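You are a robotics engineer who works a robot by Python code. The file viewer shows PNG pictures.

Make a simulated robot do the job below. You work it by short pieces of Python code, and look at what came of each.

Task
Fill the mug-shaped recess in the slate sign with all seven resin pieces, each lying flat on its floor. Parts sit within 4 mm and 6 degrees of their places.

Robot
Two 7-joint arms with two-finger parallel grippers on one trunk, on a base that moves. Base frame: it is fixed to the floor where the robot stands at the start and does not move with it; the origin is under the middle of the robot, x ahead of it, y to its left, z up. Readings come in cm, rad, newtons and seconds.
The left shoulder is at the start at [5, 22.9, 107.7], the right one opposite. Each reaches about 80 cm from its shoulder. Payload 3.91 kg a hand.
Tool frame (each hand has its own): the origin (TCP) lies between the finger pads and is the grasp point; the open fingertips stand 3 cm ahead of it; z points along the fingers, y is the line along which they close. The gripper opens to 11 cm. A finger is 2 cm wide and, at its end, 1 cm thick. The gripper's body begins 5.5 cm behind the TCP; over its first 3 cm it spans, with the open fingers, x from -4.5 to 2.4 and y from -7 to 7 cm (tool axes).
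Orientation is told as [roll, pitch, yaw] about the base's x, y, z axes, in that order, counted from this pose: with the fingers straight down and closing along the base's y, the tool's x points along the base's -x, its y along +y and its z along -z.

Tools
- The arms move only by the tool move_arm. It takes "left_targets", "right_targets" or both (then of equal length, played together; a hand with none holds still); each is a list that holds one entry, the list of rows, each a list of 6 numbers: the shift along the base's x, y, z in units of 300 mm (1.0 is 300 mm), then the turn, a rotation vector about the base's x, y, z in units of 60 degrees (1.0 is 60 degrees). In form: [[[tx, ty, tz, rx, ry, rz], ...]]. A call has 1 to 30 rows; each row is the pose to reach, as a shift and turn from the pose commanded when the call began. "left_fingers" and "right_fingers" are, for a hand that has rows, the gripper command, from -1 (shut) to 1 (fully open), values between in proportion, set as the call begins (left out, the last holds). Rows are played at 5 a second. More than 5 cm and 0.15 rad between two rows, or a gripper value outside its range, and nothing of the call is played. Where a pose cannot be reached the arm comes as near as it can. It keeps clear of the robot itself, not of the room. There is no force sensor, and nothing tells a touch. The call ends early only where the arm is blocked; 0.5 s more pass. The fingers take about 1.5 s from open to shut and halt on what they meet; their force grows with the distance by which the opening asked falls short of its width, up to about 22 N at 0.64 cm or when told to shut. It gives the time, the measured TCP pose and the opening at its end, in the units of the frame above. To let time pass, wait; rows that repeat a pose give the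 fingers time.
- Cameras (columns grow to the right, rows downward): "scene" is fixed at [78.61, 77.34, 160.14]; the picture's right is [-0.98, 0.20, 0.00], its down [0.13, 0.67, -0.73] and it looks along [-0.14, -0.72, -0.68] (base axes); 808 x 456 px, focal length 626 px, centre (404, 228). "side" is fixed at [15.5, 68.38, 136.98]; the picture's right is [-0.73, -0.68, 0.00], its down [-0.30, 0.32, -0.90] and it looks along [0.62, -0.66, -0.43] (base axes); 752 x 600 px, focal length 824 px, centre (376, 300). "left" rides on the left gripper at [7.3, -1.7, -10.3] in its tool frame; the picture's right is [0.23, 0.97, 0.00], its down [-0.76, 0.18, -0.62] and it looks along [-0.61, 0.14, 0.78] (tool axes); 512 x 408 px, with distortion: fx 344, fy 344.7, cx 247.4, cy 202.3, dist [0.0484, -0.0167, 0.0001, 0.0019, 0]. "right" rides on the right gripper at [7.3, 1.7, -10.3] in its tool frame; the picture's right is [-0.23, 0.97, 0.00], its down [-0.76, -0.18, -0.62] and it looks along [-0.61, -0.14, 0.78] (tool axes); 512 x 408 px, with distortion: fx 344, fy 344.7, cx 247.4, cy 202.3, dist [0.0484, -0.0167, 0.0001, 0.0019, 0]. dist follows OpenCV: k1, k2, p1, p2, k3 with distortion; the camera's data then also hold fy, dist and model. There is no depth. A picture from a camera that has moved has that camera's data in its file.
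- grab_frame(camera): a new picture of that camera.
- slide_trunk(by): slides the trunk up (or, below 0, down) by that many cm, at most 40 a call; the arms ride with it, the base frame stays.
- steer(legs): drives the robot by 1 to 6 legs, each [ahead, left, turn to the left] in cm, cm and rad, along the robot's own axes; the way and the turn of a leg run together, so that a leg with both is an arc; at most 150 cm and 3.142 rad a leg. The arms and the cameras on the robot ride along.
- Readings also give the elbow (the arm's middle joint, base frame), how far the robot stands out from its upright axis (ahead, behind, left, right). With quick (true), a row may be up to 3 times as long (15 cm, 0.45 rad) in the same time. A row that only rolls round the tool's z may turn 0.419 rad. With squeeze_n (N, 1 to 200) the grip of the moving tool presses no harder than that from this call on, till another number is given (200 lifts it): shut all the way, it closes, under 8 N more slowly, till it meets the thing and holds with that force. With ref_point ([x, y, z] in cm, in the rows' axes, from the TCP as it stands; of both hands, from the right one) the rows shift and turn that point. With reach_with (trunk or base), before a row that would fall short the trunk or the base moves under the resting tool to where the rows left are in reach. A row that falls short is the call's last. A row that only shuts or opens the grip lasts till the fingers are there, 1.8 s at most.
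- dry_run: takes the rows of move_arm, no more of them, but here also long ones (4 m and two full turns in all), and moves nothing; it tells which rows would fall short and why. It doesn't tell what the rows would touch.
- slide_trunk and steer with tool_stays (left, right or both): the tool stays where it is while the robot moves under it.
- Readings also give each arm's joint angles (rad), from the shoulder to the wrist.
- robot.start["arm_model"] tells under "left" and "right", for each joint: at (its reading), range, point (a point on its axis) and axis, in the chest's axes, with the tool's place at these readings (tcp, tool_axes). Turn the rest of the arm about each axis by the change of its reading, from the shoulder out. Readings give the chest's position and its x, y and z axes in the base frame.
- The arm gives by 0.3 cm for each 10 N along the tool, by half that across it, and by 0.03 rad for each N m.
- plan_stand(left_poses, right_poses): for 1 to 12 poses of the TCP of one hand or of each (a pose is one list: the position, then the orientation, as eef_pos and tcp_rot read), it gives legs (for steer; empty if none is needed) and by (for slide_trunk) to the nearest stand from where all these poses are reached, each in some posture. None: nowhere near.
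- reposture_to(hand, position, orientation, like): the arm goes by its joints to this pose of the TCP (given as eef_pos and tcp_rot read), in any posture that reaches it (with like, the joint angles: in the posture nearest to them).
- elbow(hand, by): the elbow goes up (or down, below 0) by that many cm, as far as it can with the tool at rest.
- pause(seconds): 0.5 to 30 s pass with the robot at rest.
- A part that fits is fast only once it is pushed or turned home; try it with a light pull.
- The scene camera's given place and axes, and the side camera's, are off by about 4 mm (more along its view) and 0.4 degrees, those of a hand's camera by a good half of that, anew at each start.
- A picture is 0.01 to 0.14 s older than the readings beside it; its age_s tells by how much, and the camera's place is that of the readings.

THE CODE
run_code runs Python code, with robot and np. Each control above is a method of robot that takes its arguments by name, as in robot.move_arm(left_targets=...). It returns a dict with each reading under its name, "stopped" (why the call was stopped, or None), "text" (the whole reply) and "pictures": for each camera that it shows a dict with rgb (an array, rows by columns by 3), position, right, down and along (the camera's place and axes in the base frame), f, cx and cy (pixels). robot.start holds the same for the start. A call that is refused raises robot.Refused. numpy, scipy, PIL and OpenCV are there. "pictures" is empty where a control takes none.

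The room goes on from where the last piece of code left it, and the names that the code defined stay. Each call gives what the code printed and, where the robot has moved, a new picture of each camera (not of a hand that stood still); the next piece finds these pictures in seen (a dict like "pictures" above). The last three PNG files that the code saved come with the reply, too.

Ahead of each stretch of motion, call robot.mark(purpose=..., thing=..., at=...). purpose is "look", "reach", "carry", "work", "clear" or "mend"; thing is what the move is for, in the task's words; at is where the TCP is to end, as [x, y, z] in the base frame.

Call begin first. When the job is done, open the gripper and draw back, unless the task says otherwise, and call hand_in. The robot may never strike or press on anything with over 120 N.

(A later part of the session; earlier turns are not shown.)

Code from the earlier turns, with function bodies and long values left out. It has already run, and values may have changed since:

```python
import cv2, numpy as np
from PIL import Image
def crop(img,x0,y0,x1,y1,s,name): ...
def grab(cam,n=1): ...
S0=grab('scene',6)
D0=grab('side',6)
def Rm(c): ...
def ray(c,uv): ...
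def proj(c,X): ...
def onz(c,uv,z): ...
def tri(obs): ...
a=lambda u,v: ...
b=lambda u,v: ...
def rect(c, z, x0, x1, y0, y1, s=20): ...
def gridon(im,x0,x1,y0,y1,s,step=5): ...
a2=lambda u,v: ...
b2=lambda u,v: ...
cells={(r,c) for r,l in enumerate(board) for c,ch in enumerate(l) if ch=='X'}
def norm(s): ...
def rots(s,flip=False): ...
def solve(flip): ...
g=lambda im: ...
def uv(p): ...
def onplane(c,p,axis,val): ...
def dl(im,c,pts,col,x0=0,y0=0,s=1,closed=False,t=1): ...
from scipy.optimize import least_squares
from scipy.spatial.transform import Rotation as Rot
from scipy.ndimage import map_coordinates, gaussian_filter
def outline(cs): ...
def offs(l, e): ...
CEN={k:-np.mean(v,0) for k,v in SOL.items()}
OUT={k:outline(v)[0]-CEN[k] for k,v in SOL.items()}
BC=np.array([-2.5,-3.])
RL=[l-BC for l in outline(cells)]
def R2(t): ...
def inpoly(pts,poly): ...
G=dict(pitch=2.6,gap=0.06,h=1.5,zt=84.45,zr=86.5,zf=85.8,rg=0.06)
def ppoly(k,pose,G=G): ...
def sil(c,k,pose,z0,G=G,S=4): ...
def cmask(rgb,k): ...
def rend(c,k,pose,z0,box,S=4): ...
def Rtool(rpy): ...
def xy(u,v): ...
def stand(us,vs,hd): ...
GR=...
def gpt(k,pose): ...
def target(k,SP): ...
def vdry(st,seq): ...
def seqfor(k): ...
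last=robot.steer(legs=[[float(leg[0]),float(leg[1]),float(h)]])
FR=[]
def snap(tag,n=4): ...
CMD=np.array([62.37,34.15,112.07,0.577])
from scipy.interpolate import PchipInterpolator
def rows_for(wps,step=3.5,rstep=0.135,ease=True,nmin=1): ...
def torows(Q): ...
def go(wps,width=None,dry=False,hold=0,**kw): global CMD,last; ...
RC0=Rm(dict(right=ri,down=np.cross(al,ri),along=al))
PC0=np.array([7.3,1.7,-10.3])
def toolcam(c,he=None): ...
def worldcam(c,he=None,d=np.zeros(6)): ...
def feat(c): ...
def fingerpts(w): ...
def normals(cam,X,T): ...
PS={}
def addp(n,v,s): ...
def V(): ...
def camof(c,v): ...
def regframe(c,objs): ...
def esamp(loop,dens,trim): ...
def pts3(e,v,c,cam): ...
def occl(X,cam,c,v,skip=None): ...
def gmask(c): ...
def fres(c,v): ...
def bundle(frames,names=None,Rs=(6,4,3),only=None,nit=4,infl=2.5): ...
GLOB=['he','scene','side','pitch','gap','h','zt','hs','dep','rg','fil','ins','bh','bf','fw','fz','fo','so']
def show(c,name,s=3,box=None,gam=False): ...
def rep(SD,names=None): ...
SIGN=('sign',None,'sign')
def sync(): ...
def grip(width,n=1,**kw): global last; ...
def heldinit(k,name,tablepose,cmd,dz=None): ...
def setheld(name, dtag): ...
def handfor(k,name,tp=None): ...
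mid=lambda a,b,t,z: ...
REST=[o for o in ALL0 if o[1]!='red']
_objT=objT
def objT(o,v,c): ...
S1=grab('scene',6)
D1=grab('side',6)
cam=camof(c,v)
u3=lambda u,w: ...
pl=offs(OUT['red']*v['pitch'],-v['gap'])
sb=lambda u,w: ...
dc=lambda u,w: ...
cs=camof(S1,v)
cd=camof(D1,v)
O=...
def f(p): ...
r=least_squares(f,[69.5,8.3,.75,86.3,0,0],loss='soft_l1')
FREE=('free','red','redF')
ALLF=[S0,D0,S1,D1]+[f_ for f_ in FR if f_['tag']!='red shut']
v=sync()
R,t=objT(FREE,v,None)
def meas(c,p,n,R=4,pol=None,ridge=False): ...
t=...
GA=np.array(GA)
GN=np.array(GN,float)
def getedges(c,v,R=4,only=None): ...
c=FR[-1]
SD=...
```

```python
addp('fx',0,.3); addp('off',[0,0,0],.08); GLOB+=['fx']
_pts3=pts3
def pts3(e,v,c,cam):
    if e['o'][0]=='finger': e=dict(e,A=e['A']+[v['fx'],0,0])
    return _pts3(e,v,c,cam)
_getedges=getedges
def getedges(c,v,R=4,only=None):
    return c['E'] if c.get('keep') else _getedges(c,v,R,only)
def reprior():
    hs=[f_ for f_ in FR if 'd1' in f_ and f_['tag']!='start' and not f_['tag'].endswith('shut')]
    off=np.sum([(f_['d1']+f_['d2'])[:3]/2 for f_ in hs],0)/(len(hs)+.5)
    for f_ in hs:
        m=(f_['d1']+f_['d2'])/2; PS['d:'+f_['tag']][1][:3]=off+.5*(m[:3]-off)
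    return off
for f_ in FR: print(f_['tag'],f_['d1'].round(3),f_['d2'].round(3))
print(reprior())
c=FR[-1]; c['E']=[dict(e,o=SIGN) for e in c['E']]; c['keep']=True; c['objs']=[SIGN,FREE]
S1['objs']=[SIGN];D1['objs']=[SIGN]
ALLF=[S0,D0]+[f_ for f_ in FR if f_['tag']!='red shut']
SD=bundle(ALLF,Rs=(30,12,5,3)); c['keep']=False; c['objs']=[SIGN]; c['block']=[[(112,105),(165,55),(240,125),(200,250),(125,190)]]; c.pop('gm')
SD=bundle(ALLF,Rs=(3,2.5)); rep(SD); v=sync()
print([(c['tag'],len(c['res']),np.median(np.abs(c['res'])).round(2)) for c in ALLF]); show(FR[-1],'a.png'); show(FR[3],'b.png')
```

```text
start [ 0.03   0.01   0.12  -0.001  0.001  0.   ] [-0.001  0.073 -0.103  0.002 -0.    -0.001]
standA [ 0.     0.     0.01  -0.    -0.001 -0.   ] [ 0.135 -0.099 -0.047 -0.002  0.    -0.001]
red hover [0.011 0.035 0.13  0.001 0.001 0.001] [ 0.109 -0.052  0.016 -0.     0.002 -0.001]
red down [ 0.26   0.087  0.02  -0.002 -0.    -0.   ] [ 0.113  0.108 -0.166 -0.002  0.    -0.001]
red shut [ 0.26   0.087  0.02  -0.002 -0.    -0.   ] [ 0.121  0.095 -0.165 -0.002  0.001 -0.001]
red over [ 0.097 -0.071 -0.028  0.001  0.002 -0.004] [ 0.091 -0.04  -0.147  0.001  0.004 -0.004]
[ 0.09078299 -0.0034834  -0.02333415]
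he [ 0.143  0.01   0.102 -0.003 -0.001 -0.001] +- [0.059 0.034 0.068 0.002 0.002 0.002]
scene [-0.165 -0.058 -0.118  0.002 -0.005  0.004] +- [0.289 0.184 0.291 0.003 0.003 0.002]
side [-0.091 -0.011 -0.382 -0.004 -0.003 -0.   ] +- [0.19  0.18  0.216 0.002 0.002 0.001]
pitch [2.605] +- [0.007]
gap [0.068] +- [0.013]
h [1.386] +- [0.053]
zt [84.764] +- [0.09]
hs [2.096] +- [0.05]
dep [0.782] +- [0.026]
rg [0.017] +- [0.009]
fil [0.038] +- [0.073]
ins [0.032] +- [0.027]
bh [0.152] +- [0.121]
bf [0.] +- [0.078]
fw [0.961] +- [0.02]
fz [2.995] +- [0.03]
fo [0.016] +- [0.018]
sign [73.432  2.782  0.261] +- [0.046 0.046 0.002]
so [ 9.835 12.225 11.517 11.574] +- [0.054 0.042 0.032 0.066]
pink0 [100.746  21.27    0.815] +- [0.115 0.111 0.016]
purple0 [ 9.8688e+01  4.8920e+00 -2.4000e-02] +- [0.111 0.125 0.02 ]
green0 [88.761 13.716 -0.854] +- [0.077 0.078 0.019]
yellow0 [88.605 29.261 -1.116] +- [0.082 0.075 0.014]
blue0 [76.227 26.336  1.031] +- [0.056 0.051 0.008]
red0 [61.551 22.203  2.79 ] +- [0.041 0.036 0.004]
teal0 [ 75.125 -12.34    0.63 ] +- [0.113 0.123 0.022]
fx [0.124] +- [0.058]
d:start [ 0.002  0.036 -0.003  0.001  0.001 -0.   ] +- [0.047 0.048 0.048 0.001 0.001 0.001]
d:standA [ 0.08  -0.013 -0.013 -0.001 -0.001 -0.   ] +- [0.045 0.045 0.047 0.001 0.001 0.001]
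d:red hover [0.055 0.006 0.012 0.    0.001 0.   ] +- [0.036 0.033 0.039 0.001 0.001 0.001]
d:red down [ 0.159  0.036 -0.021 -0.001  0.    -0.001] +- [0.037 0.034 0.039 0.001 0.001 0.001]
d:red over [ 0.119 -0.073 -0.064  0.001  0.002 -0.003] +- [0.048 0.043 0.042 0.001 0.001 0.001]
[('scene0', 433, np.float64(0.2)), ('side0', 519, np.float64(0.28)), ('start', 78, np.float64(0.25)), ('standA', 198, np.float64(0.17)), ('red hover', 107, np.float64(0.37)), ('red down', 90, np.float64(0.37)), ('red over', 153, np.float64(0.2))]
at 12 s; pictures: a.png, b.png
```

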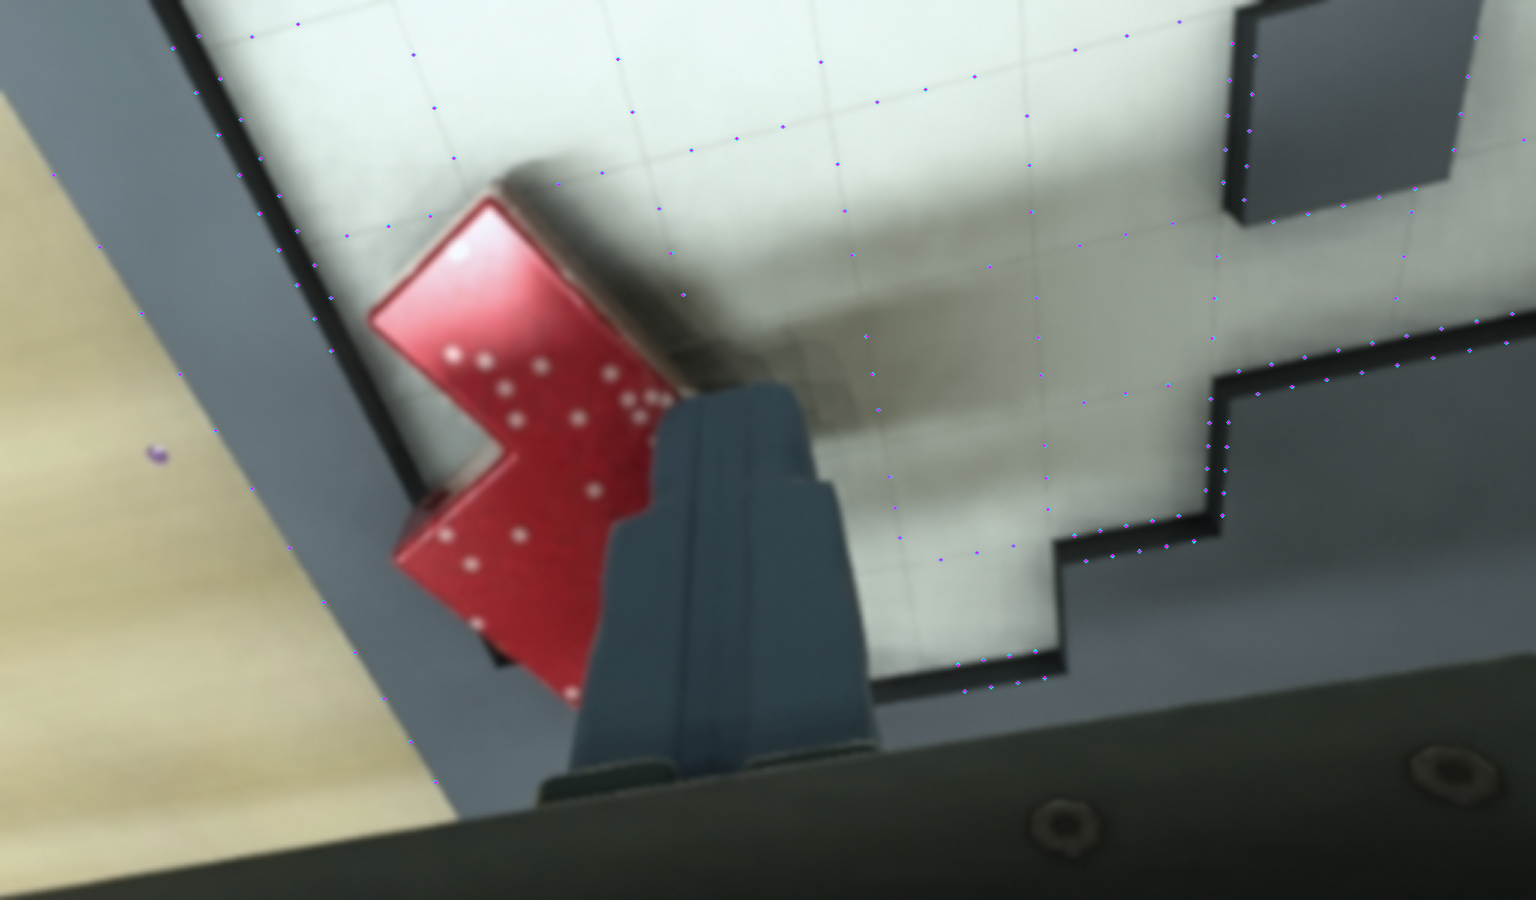

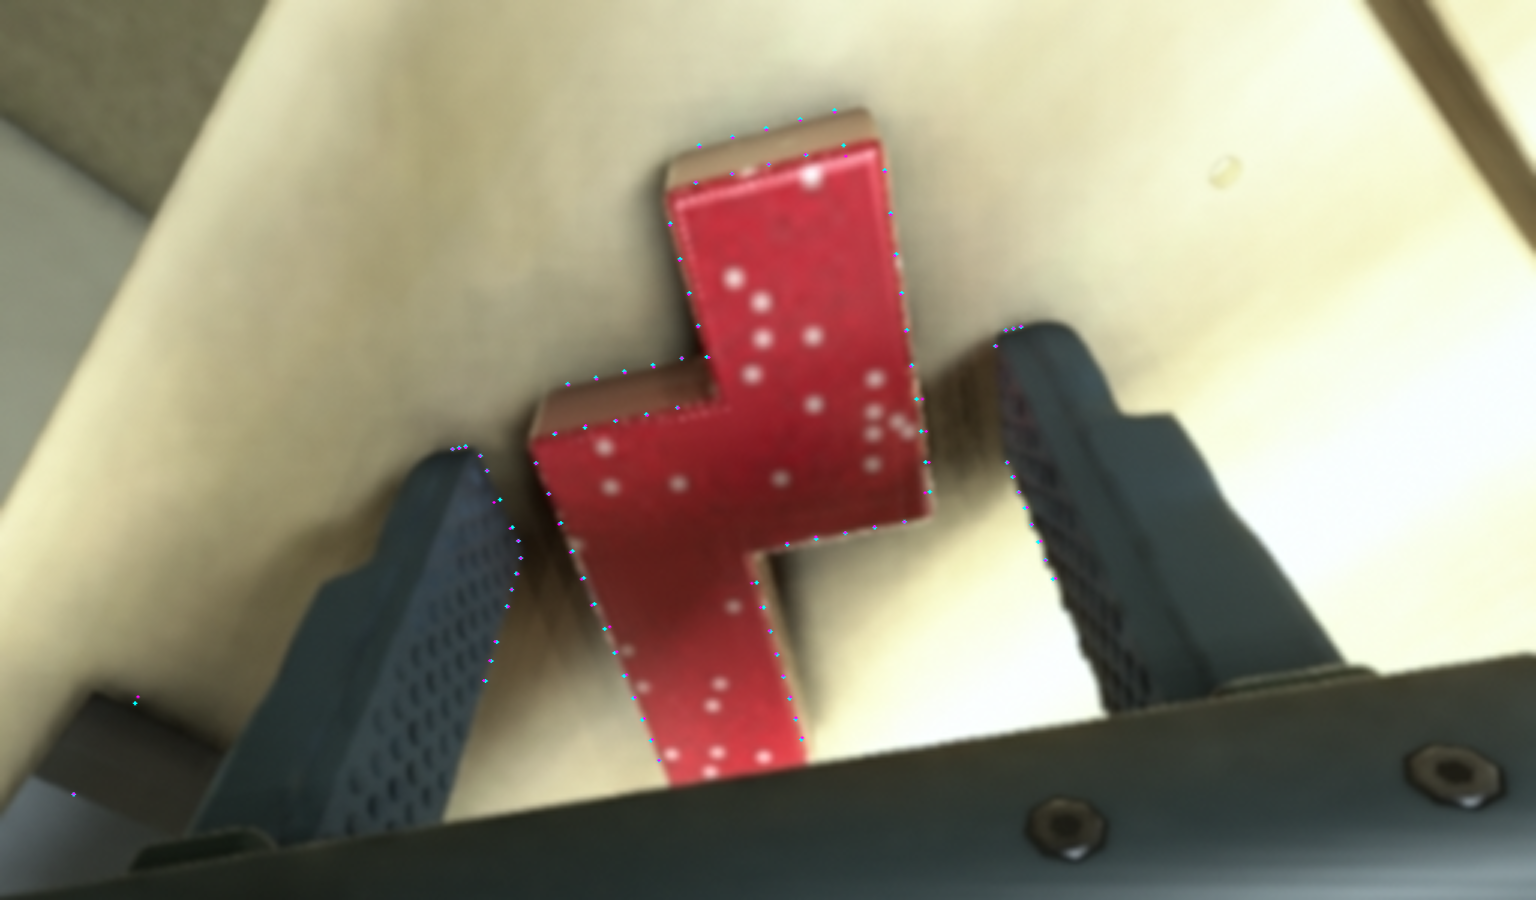

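```python
for k,p in (('pink',[101.6,20.65,.821]),('purple',[98.8,3.5,-.022]),('teal',[76.5,-14.55,.624])): PS[k+'0'][0][:]=p
SD=bundle([S0,D0],names=['pink0','purple0','teal0'],Rs=(3,2))
SD=bundle(ALLF,Rs=(2.5,2.5)); v=sync()
c=FR[-1]; cam=camof(c,v);cs=camof(S1,v);cd=camof(D1,v); pl=offs(OUT['red']*v['pitch'],-v['gap'])
O=[(cam,3,u3(490,195)),(cam,4,u3(368,318)),(cam,5,u3(505,452)),(cam,6,u3(393,560))]
O+=[(cs,3,sb(352,637)),(cs,4,sb(447,685)),(cs,6,sb(657,648)),(cs,7,sb(930,392)),(cs,0,sb(825,348)),(cs,1,sb(645,513)),(cd,3,dc(322,330)),(cd,4,dc(315,398)),(cd,6,dc(487,460)),(cd,7,dc(1036,460)),(cd,0,dc(1030,397))]
r=least_squares(f,[69.5,8.3,.75,86.3,0,0],loss='soft_l1'); print(r.x.round(3),r.fun.round(1))
addp('redF',r.x,[.3,.3,.05,.3,.1,.1]); c['block']=[];c.pop('gm')
for c_ in(S1,D1,c): c_['objs']=[SIGN,FREE]
ALLF=[S0,D0,S1,D1]+[f_ for f_ in FR if f_['tag']!='red shut']
SD=bundle(ALLF,Rs=(2.5,2.5)); rep(SD); v=sync()
print([(c['tag'],len(c['res']),np.median(np.abs(c['res'])).round(2)) for c in ALLF])
R,t=objT(FREE,v,None); print((np.c_[pl,0*pl[:,0]]@R.T+t).round(2),G); show(c,'a.png');show(S1,'b.png',8,(260,180,450,325))
```

```text
[69.227  8.127  0.721 86.662  0.101  0.123] [ 0.5 -0.5 -0.9  0.7  1.3  0.2 -0.9 -0.4 -0.5 -0.3  0.4 -0.3  0.4 -0.6
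 -0.1 -0.4 -0.2 -0.2 -0.2  0.   0.   0.6 -0.4 -0.  -0.1  0.8  0.2  0.3
  0.1 -0.1]
he [ 0.138  0.01   0.103 -0.003 -0.001 -0.001] +- [0.058 0.033 0.067 0.002 0.002 0.002]
scene [-0.262 -0.155 -0.107  0.003 -0.004  0.005] +- [0.27  0.175 0.275 0.002 0.003 0.002]
side [-0.061 -0.056 -0.369 -0.004 -0.003 -0.001] +- [0.182 0.172 0.199 0.002 0.002 0.001]
pitch [2.604] +- [0.007]
gap [0.075] +- [0.012]
h [1.432] +- [0.049]
zt [84.775] +- [0.085]
hs [2.088] +- [0.045]
dep [0.788] +- [0.025]
rg [0.015] +- [0.009]
fil [0.042] +- [0.067]
ins [0.015] +- [0.023]
bh [0.165] +- [0.117]
bf [0.036] +- [0.07]
fw [0.961] +- [0.02]
fz [2.996] +- [0.029]
fo [0.015] +- [0.018]
sign [73.427  2.787  0.261] +- [0.045 0.046 0.002]
so [ 9.828 12.221 11.51  11.55 ] +- [0.049 0.036 0.03  0.06 ]
pink0 [101.419  20.6     0.818] +- [0.103 0.101 0.013]
purple0 [ 9.8622e+01  3.5560e+00 -2.5000e-02] +- [0.106 0.111 0.017]
green0 [88.714 13.743 -0.853] +- [0.075 0.076 0.019]
yellow0 [88.559 29.266 -1.117] +- [0.079 0.073 0.014]
blue0 [76.195 26.342  1.032] +- [0.053 0.05  0.008]
red0 [61.531 22.221  2.79 ] +- [0.04  0.035 0.004]
teal0 [ 76.413 -14.383   0.622] +- [0.093 0.111 0.017]
redF [69.227  8.125  0.72  86.713  0.095  0.116] +- [0.057 0.05  0.011 0.088 0.021 0.012]
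fx [0.12] +- [0.056]
d:start [ 0.003  0.037 -0.002  0.001  0.001 -0.   ] +- [0.047 0.048 0.048 0.001 0.001 0.001]
d:standA [ 0.074 -0.014 -0.012 -0.001 -0.001 -0.   ] +- [0.044 0.044 0.046 0.001 0.001 0.001]
d:red hover [0.07  0.006 0.008 0.    0.001 0.   ] +- [0.035 0.033 0.039 0.001 0.001 0.001]
d:red down [ 0.149  0.042 -0.015 -0.001  0.    -0.001] +- [0.037 0.033 0.039 0.001 0.001 0.001]
d:red over [ 0.115 -0.068 -0.069  0.001  0.002 -0.003] +- [0.048 0.043 0.04  0.001 0.001 0.001]
[('scene0', 466, np.float64(0.12)), ('side0', 550, np.float64(0.2)), ('scene1', 161, np.float64(0.1)), ('side1', 138, np.float64(0.11)), ('start', 72, np.float64(0.23)), ('standA', 203, np.float64(0.16)), ('red hover', 105, np.float64(0.27)), ('red down', 90, np.float64(0.44)), ('red over', 193, np.float64(0.25))]
[[65.3   4.42 86.82]
 [69.21  7.86 86.69]
 [70.9   5.92 86.31]
 [74.7   9.27 86.18]
 [73.1  11.1  86.54]
 [71.15  9.38 86.61]
 [69.45 11.32 86.99]
 [63.7   6.25 87.18]] {'pitch': np.float64(2.6036562972562978), 'gap': np.float64(0.07472020716305727), 'h': np.float64(1.4324609648293445), 'zt': np.float64(84.77530172891302), 'zr': np.float64(86.8637313583933), 'zf': np.float64(86.07526201766676), 'rg': 0.06}
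at 12 s; pictures: a.png, b.png
```

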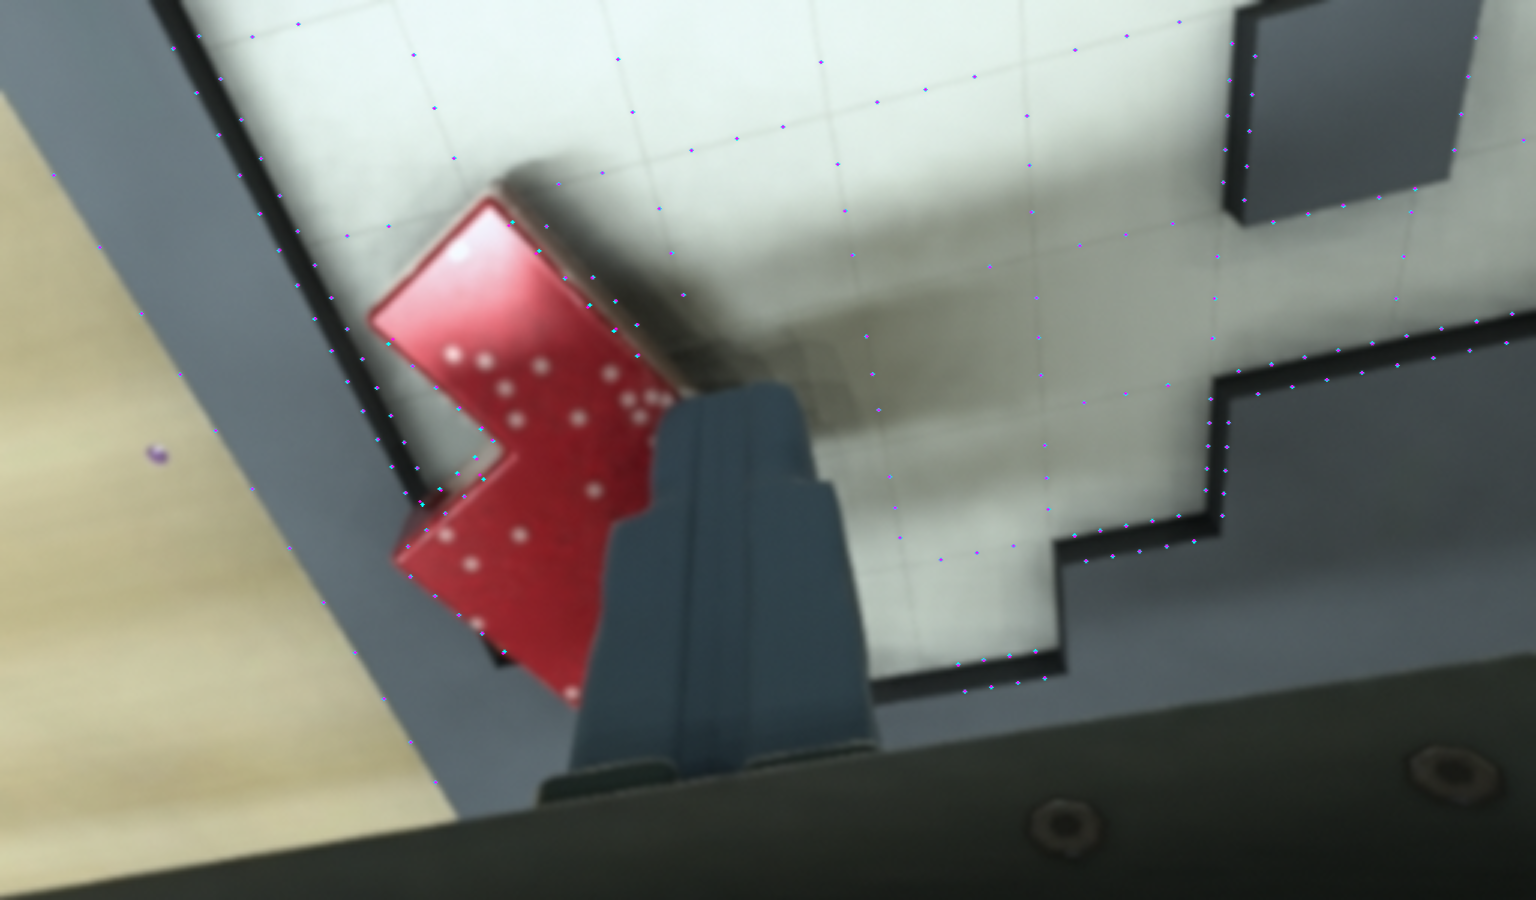

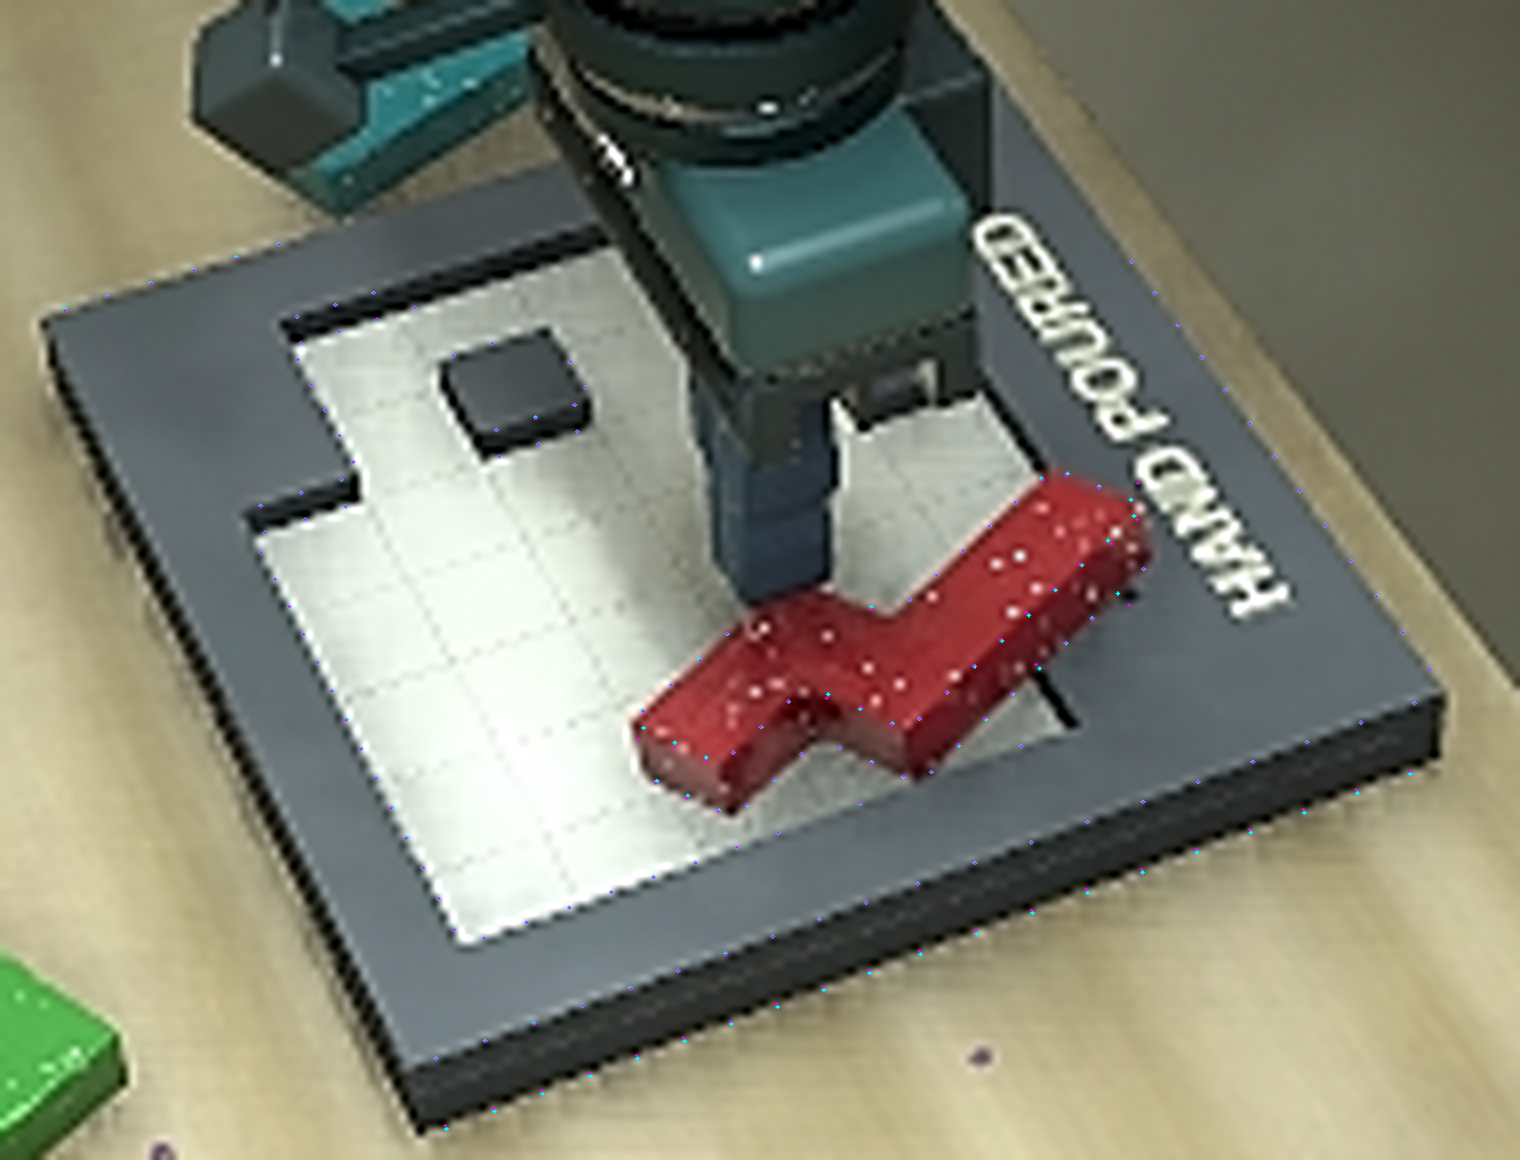

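```python
TILT=np.zeros(2)
def Rfull(yaw,tl): return Rot.from_rotvec([tl[0],tl[1],0])*Rot.from_euler('z',yaw)
def rows_for(wps,step=3.5,rstep=0.135,ease=True,nmin=1):
    W=np.array([np.r_[CMD,TILT]]+[np.r_[np.array(w,float),np.zeros(6-len(w))] for w in wps])
    met=lambda D:np.maximum(np.linalg.norm(np.diff(D[:,:3],axis=0),axis=1)/step,np.linalg.norm(np.diff(D[:,3:],axis=0),axis=1)/rstep)+1e-9
    t=np.r_[0,np.cumsum(met(W)+1e-6)]
    D=PchipInterpolator(t,W)(np.linspace(0,t[-1],400)) if len(W)>2 else np.linspace(W[0],W[1],400)
    s=np.r_[0,np.cumsum(met(D))]; T=s[-1]
    n=max(nmin,int(np.ceil(T))+(1 if ease and T>1.5 else 0)); w=np.ones(n)
    if ease and n>=3: w[0]=.55;w[-1]=.45
    q=np.cumsum(w)/w.sum()*T
    return np.array([np.interp(q,s,D[:,i]) for i in range(6)]).T
def torows(Q):
    out=[]
    for q in Q:
        rv=(Rfull(q[3],q[4:])*Rfull(CMD[3],TILT).inv()).as_rotvec() if (np.abs(q[4:]).max()>0 or np.abs(TILT).max()>0) else np.array([0,0,q[3]-CMD[3]])
        out.append([*map(float,(q[:3]-CMD[:3])/30),*map(float,rv/np.radians(60))])
    return out
def play(Q,width=None,dry=False,**ex):
    global CMD,TILT,last
    Q=np.array(Q,float); rows=torows(Q)
    t=robot.dry_run(right_targets=[rows])['text']
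    if dry or 'every row' not in t: print(len(rows),t); return False
    if width is not None: ex['right_fingers']=float(np.clip(2*width/11-1,-1,1))
    last=robot.move_arm(right_targets=[rows],**ex)
    CMD=Q[-1,:4].copy(); TILT=Q[-1,4:].copy()
    er=(Rot.from_euler('xyz',last['right_tcp_rot'])*Rfull(CMD[3],TILT).inv()).as_rotvec()
    print('rows',len(rows),'t',last['time_s'],'stopped',last['stopped'],'cmd',CMD.round(3),'err',(np.array(last['right_eef_pos'])-CMD[:3]).round(2),er.round(3),'w',last['right_grip_width'],'elbow uv',uv(np.array(last['right_elbow'])[None])[0].round(1),last['right_elbow'][2],'q',last['right_joint angles'])
    return last['stopped'] is None
def go(wps,width=None,dry=False,hold=0,pre=None,**kw):
    global CMD
    ex={k:kw.pop(k) for k in ('squeeze_n',) if k in kw}
    if pre is not None:
        keep=CMD; pre=np.array([np.r_[p,TILT] for p in pre]); CMD=pre[-1,:4]; Q=np.r_[pre,rows_for(wps,**kw)]; CMD=keep
    else: Q=rows_for(wps,**kw)
    if hold: Q=np.r_[Q,np.repeat(Q[-1:],hold,0)]
    return play(Q,width,dry,**ex)
def snap(tag,n=4):
    c=grab('right',n); c['tag']=tag; c['cmd']=CMD.copy(); c['tilt']=TILT.copy(); c['rd']={k:v for k,v in last.items() if k not in('pictures','text')}; FR.append(c); return c
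def regframe(c,objs):
    c['objs']=objs
    if 'dist' in c:
        rd=c['rd']; rp=np.array(rd['right_tcp_rot']); Rc=Rtool([0,0,c['cmd'][3]]); tl=np.r_[0,0,0,c.get('tilt',[0,0]),0]
        d1=np.r_[np.array(rd['right_eef_pos'])-c['cmd'][:3],Rot.from_matrix(Rtool(rp)@Rc.T).as_rotvec()]
        Rt2=Rm(c).T@RC0; d2=np.r_[c['position']-Rt2@PC0-c['cmd'][:3],Rot.from_matrix(Rt2@Rc.T).as_rotvec()]
        c['d1'],c['d2']=d1,d2
        addp('d:'+c['tag'],tl+((d1+d2)/2-tl)*.7,[.05]*3+[.0013]*3)
        if not c['tag'].endswith('shut'): reprior()
        PS['d:'+c['tag']][0][:]=PS['d:'+c['tag']][1]
OFS=reprior()
v=sync(); R,t=objT(FREE,v,None); gl=np.r_[(-np.array(GR['red'][0])-CEN['red'])*v['pitch'],3.33]
Gp=R@gl+t-OFS; yw=v['redF'][2]-np.pi; tl=v['redF'][4:6]; up=R[:,2]
print(Gp,yw,tl)
robot.mark(purpose='mend',thing='red resin piece',at=Gp.round(1).tolist())
go([[*(Gp+2.9*up),yw,*tl],[*(Gp+1.6*up),yw,*tl],[*Gp,yw,*tl]],width=7.2,step=1.3,pre=[CMD+[0,0,2.0,0]])
c=snap('red down2'); regframe(c,[SIGN,FREE]); SD=bundle([c],names=['d:red down2'],Rs=(5,3)); ALLF.append(c)
SD=bundle(ALLF,Rs=(2.5,2.5)); rep(SD,GLOB+['sign','redF','d:red down2']); show(c,'a.png')
```

```text
[70.47254246  8.30959191 89.96459972] -2.4212570769451762 [0.09451489 0.1162264 ]
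rows 8 t 13.7 stopped None cmd [70.473  8.31  89.965 -2.421] err [ 0.15  0.09 -0.  ] [ 0.001 -0.005  0.004] w 7.22 elbow uv [ 51.7 -34.5] 108.15 q [1.93, 1.552, -1.902, 2.129, -1.408, 1.55, 0.429]
he [ 0.125  0.006  0.072 -0.004 -0.002 -0.001] +- [0.053 0.032 0.064 0.002 0.002 0.001]
scene [-0.246 -0.172 -0.167  0.002 -0.004  0.004] +- [0.269 0.175 0.272 0.002 0.003 0.002]
side [-0.02  -0.058 -0.356 -0.004 -0.003 -0.001] +- [0.181 0.17  0.198 0.002 0.002 0.001]
pitch [2.602] +- [0.007]
gap [0.071] +- [0.01]
h [1.422] +- [0.047]
zt [84.807] +- [0.08]
hs [2.087] +- [0.044]
dep [0.791] +- [0.022]
rg [0.014] +- [0.008]
fil [0.041] +- [0.065]
ins [0.022] +- [0.021]
bh [0.205] +- [0.106]
bf [0.039] +- [0.069]
fw [0.96] +- [0.019]
fz [2.994] +- [0.029]
fo [0.018] +- [0.017]
so [ 9.825 12.205 11.501 11.54 ] +- [0.049 0.035 0.028 0.06 ]
fx [0.106] +- [0.052]
sign [73.399  2.818  0.261] +- [0.039 0.039 0.002]
redF [69.261  8.197  0.723 86.74   0.11   0.122] +- [0.044 0.039 0.005 0.08  0.014 0.01 ]
d:red down2 [ 0.162 -0.025  0.001  0.095  0.113  0.003] +- [0.034 0.034 0.033 0.001 0.001 0.001]
at 14 s; pictures: scene, right, side, a.png
```

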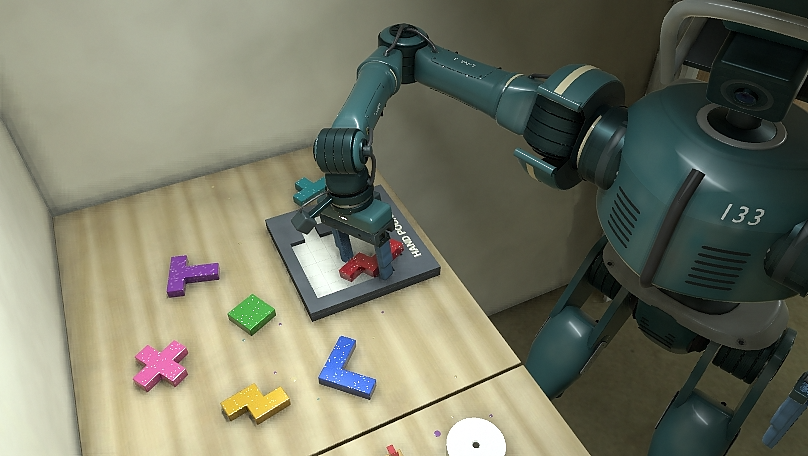

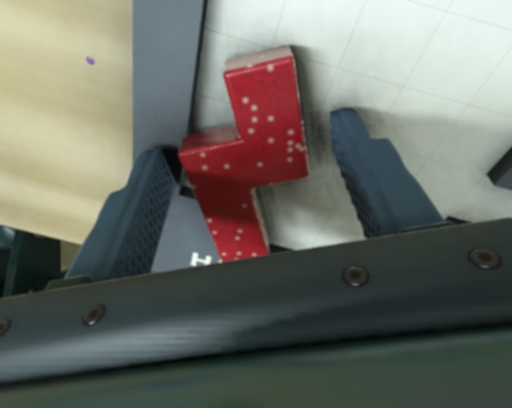

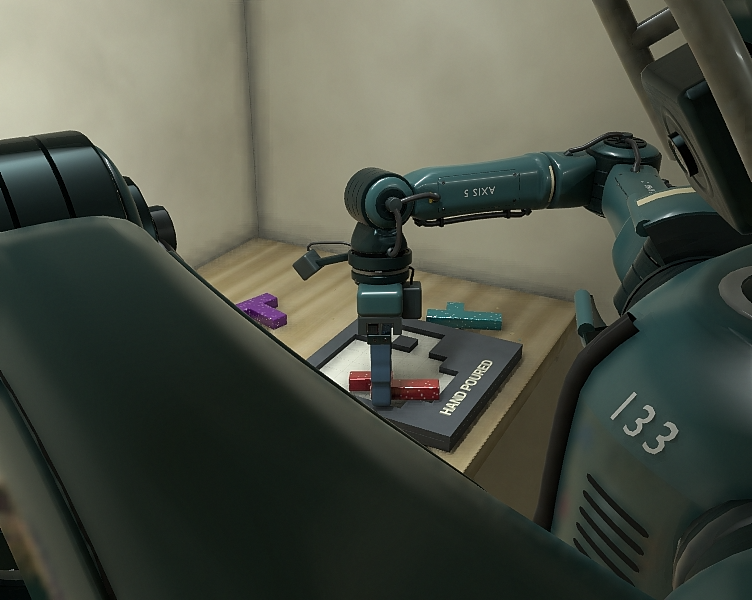

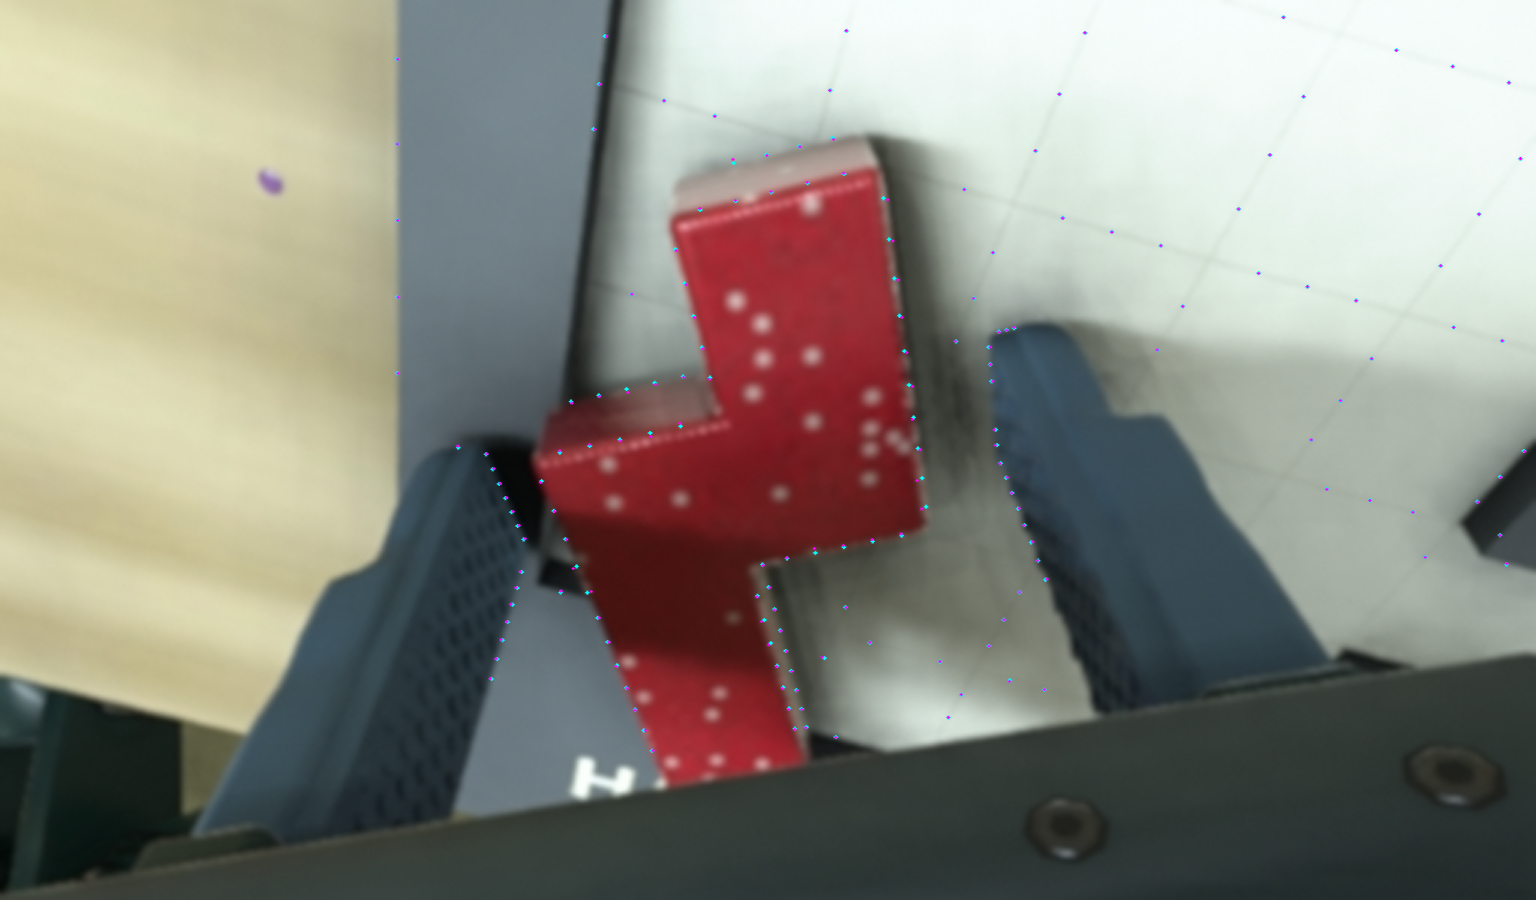

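```python
grip(0); c1=snap('red2 shut')
def held_from(name,o,c):
    v=V(); R,t=objT(o,v,c); d=v['d:'+c['tag']]; Rh=Rot.from_rotvec(d[3:]).as_matrix()@Rot.from_euler('z',c['cmd'][3]).as_matrix()
    Rl=Rh.T@R; tl_=Rh.T@(t-c['cmd'][:3]-d[:3]); a=np.arctan2(Rl[1,0]-Rl[0,1],Rl[0,0]+Rl[1,1]); rv=Rot.from_matrix(Rl@Rot.from_euler('z',-a).as_matrix()).as_rotvec()
    addp(name,[tl_[0],tl_[1],a,tl_[2],rv[0],rv[1]],[.3,.3,.05,.1,.02,.02]); return PS[name][0].round(3)
print(held_from('redH',FREE,FR[-2]))
regframe(c1,[SIGN,('held','red','redH')]); PS['d:red2 shut']=PS['d:red down2']
SD=bundle([c1],names=['redH'],Rs=(5,3,2.5)); rep(SD)
T=handfor('red','redH'); T[:3]-=reprior(); print(T)
robot.mark(purpose='carry',thing='red resin piece',at=T[:3].round(1).tolist())
p0=CMD.copy(); tl=TILT.copy()
go([[*p0[:2],p0[2]+1.2,p0[3],*(tl*.4)],[*(p0[:2]*.6+T[:2]*.4),T[2]+1.8,p0[3]*.6+T[3]*.4,0,0],[*T[:2],T[2]+1.5,T[3]]],step=1.5,rstep=.11)
c=snap('red over2')
def track(c1,c2,k):
    v=V(); m=cv2.erode(cv2.morphologyEx(cmask(c1['rgb'],k),cv2.MORPH_CLOSE,np.ones((9,9),np.uint8)),np.ones((9,9),np.uint8))
    def blobs(c):
        L_=gaussian_filter(c['rgb'].astype(float).min(2),1.2); D=L_-gaussian_filter(L_,3.5)
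        mx=(D==cv2.dilate(D,np.ones((7,7))))&(D>8)&(m>0); out=[]
        for y,x in zip(*np.nonzero(mx)):
            out.append([x+.5*(D[y,x-1]-D[y,x+1])/(D[y,x-1]-2*D[y,x]+D[y,x+1]),y+.5*(D[y-1,x]-D[y+1,x])/(D[y-1,x]-2*D[y,x]+D[y+1,x])])
        return np.array(out)
    A,B_=blobs(c1),blobs(c2); d=B_[None]-A[:,None]; j=np.linalg.norm(d,axis=2).argmin(1); return A,d[np.arange(len(A)),j]
A,d=track(c1,c,'red'); print(np.c_[A,d].round(1))
Image.fromarray(cv2.resize(np.hstack([c1['rgb'][:300,120:400],c['rgb'][:300,120:400]]),None,fx=3,fy=3,interpolation=cv2.INTER_CUBIC)).save('a.png')
```

```text
grip t 14.8 None w 5.04 err [ 0.06 -0.07 -0.06]
[ 1.016e+00 -3.650e-01  3.141e+00 -3.337e+00 -1.800e-02  3.000e-03]
redH [ 0.989 -0.289  3.144 -3.239 -0.013  0.004] +- [0.048 0.023 0.005 0.062 0.015 0.014]
[70.99002689  6.20884333 89.36411969 -2.8834559 ]
rows 7 t 16.8 stopped None cmd [70.99   6.209 90.864 -2.883] err [ 0.26 -0.02 -0.11] [-0.002 -0.003  0.004] w 5.04 elbow uv [ 50.5 -35. ] 107.84 q [1.916, 1.585, -1.843, 2.189, -1.532, 1.635, 0.922]
[[ 2.710e+02  6.720e+01  0.000e+00  2.000e-01]
 [ 2.459e+02  1.001e+02 -0.000e+00 -0.000e+00]
 [ 2.547e+02  1.078e+02  0.000e+00 -1.000e-01]
 [ 2.717e+02  1.186e+02  0.000e+00  1.000e-01]
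 [ 2.553e+02  1.196e+02 -0.000e+00 -1.000e-01]
 [ 2.517e+02  1.311e+02 -0.000e+00  1.000e-01]
 [ 2.919e+02  1.323e+02  0.000e+00 -0.000e+00]
 [ 2.719e+02  1.407e+02 -0.000e+00 -0.000e+00]
 [ 2.406e+02  1.419e+02  4.000e-01 -1.000e-01]
 [ 2.915e+02  1.429e+02  1.000e-01 -0.000e+00]
 [ 2.994e+02  1.462e+02 -7.900e+00 -3.300e+00]
 [ 2.143e+02  1.480e+02 -1.110e+01  6.800e+00]
 [ 2.912e+02  1.501e+02  0.000e+00  0.000e+00]
 [ 1.922e+02  1.523e+02  1.100e+00 -5.200e+00]
 [ 2.033e+02  1.550e+02 -1.000e-01 -2.000e-01]
 [ 2.910e+02  1.599e+02 -1.000e-01  0.000e+00]
 [ 2.610e+02  1.647e+02  0.000e+00  1.000e-01]
 [ 2.275e+02  1.663e+02 -0.000e+00  2.000e-01]
 [ 2.053e+02  1.677e+02 -0.000e+00  0.000e+00]
 [ 2.453e+02  2.063e+02  0.000e+00  0.000e+00]
 [ 2.410e+02  2.313e+02  0.000e+00  0.000e+00]
 [ 2.385e+02  2.386e+02 -0.000e+00 -0.000e+00]
 [ 2.400e+02  2.538e+02 -0.000e+00 -0.000e+00]]
at 17 s; pictures: scene, right, side, a.png
```

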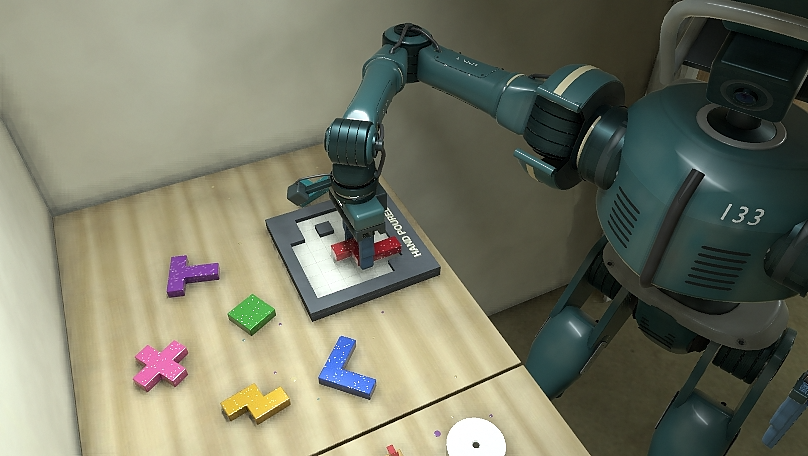

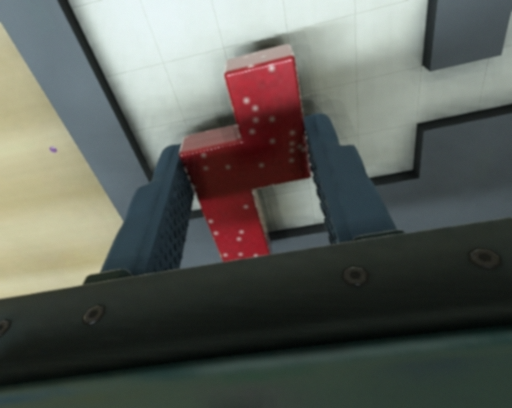

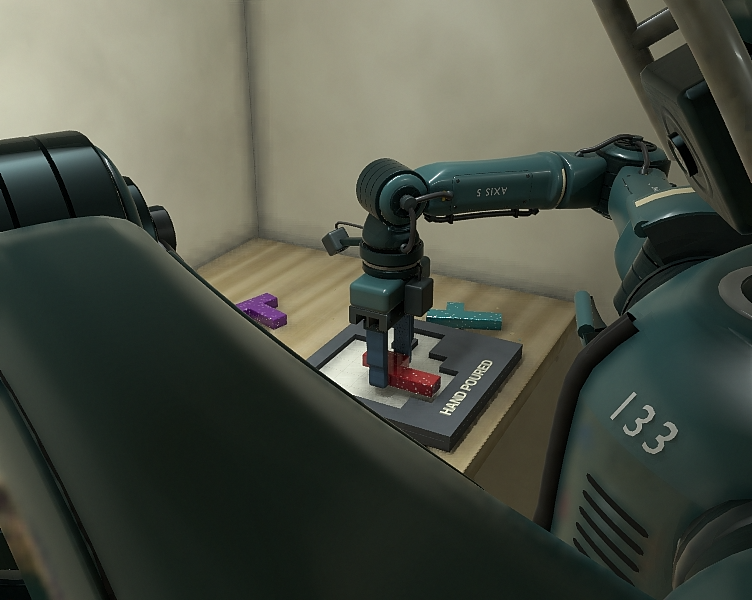

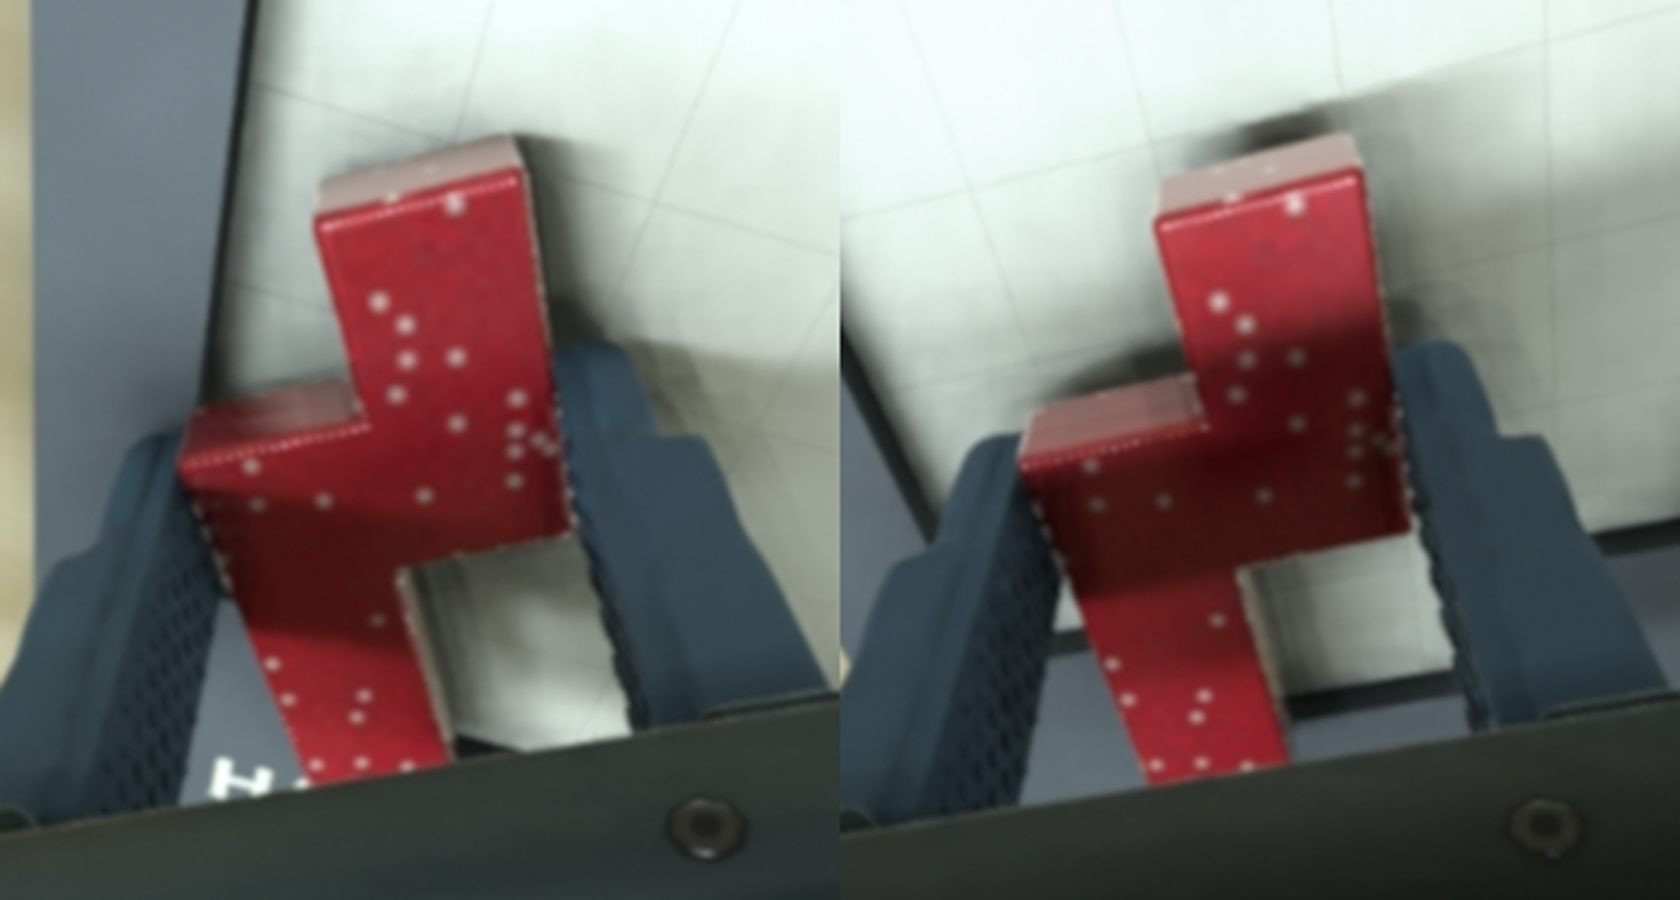

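```python
def blobs(c,o,inset=.25):
    v=V(); cam=camof(c,v); R,t=objT(o,v,c)
    ch=c['rgb'].astype(float); L_=gaussian_filter(ch.min(2),1.2); D=L_-gaussian_filter(L_,3.5)
    mx=(D==cv2.dilate(D,np.ones((7,7))))&(D>7)&(gmask(c)==0); y,x=np.nonzero(mx)
    q=np.c_[x+.5*(D[y,x-1]-D[y,x+1])/(D[y,x-1]-2*D[y,x]+D[y,x+1]),y+.5*(D[y-1,x]-D[y+1,x])/(D[y-1,x]-2*D[y,x]+D[y+1,x])]
    d=ray(cam,q)@R; C=R.T@(cam['position']-t); Xl=C+d*((v['h']-C[2])/d[:,2])[:,None]
    ok=inpoly(Xl[:,:2],offs(OUT[o[1]]*v['pitch'],-v['gap']-inset)); return q[ok],Xl[ok]
def speckfit(cref,oref,c,name,sig=None):
    k=oref[1]; _,Xl=blobs(cref,oref); o=('held',k,name); q,X2=blobs(c,o,.1); v=V(); cam=camof(c,v)
    D=np.linalg.norm(Xl[:,None]-X2[None],axis=2); j=D.argmin(1); ok=D.min(1)<.25; Xl=Xl[ok];q=q[j[ok]]
    p0=PS[name][0].copy(); sig=np.array([.3,.3,.05,.1,.02,.02]) if sig is None else np.array(sig)
    def f(p):
        R,t=objT(o,dict(v,**{name:p}),c); return np.r_[((proj(cam,Xl@R.T+t)-q)/.15).ravel(),(p-p0)/sig]
    r=least_squares(f,p0,loss='cauchy',f_scale=1.5)
    print('speck',len(q),'med res',np.median(np.abs(r.fun[:-6])).round(2),r.x.round(3),'+-',np.sqrt(np.diag(np.linalg.inv(r.jac.T@r.jac))).round(3)); return r.x
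c=FR[-1]; regframe(c,[SIGN,('held','red','redH')]); SD=bundle([c],names=['d:red over2'],only=['sign'],Rs=(5,3)); ALLF.append(c)
SD=bundle(ALLF,Rs=(2.5,2.5)); rep(SD,GLOB+['sign','redH','d:red over2']); v=sync()
byt={f_['tag']:f_ for f_ in FR}
for tg in('red down','red hover'): ps=speckfit(byt[tg],('table','red','red0'),c,'redH')
def report(c,name,k,p=None):
    v=V(); 
    if p is not None: v[name]=p
    R,t=objT(('held',k,name),v,c); tp=target(k,v['sign']); a=np.arctan2(R[1,0],R[0,0])
    e=R2(-tp[2])@(t[:2]-tp[:2]); pl=offs(OUT[k]*v['pitch'],-v['gap']); z=(np.c_[pl,0*pl[:,0]]@R.T+t)[:,2]-(v['zt']+v['hs']-v['dep'])
    print(k,'off (up,left)',e.round(3),'ang',round(a-tp[2],4),'bottom over floor',z.min().round(2),z.max().round(2)); return t,a,z
report(c,'redH','red'); report(c,'redH','red',ps); ps=speckfit(byt['red down'],('table','red','red0'),c,'redH'); report(c,'redH','red',ps)
show(c,'a.png')
```

```text
he [ 0.127  0.009  0.088 -0.003 -0.001 -0.001] +- [0.05  0.03  0.058 0.001 0.002 0.001]
scene [-0.233 -0.168 -0.156  0.002 -0.004  0.004] +- [0.268 0.174 0.271 0.002 0.003 0.002]
side [-0.005 -0.052 -0.367 -0.004 -0.003 -0.001] +- [0.179 0.168 0.197 0.002 0.002 0.001]
pitch [2.602] +- [0.006]
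gap [0.072] +- [0.01]
h [1.428] +- [0.045]
zt [84.795] +- [0.071]
hs [2.093] +- [0.042]
dep [0.793] +- [0.019]
rg [0.014] +- [0.006]
fil [0.043] +- [0.064]
ins [0.015] +- [0.02]
bh [0.196] +- [0.096]
bf [0.042] +- [0.066]
fw [0.961] +- [0.019]
fz [2.996] +- [0.029]
fo [0.017] +- [0.016]
so [ 9.825 12.206 11.503 11.54 ] +- [0.048 0.035 0.027 0.06 ]
fx [0.107] +- [0.049]
sign [73.414  2.821  0.261] +- [0.036 0.034 0.002]
redH [ 1.034 -0.304  3.145 -3.303 -0.013 -0.005] +- [0.058 0.028 0.006 0.073 0.015 0.015]
d:red over2 [ 0.161 -0.015 -0.045 -0.002 -0.001  0.003] +- [0.031 0.029 0.029 0.001 0.001 0.001]
speck 19 med res 0.29 [ 0.979 -0.296  3.147 -3.238 -0.01   0.004] +- [0.012 0.005 0.001 0.014 0.003 0.002]
speck 18 med res 0.33 [ 0.997 -0.288  3.148 -3.22  -0.01   0.004] +- [0.014 0.006 0.001 0.017 0.003 0.003]
red off (up,left) [-0.008 -0.024] ang 0.0041 bottom over floor 1.37 1.47
red off (up,left) [ 0.029 -0.039] ang 0.0063 bottom over floor 1.48 1.53
speck 19 med res 0.29 [ 0.979 -0.296  3.147 -3.238 -0.01   0.004] +- [0.012 0.005 0.001 0.014 0.003 0.002]
red off (up,left) [ 0.046 -0.031] ang 0.0055 bottom over floor 1.46 1.51
at 17 s; pictures: a.png
```

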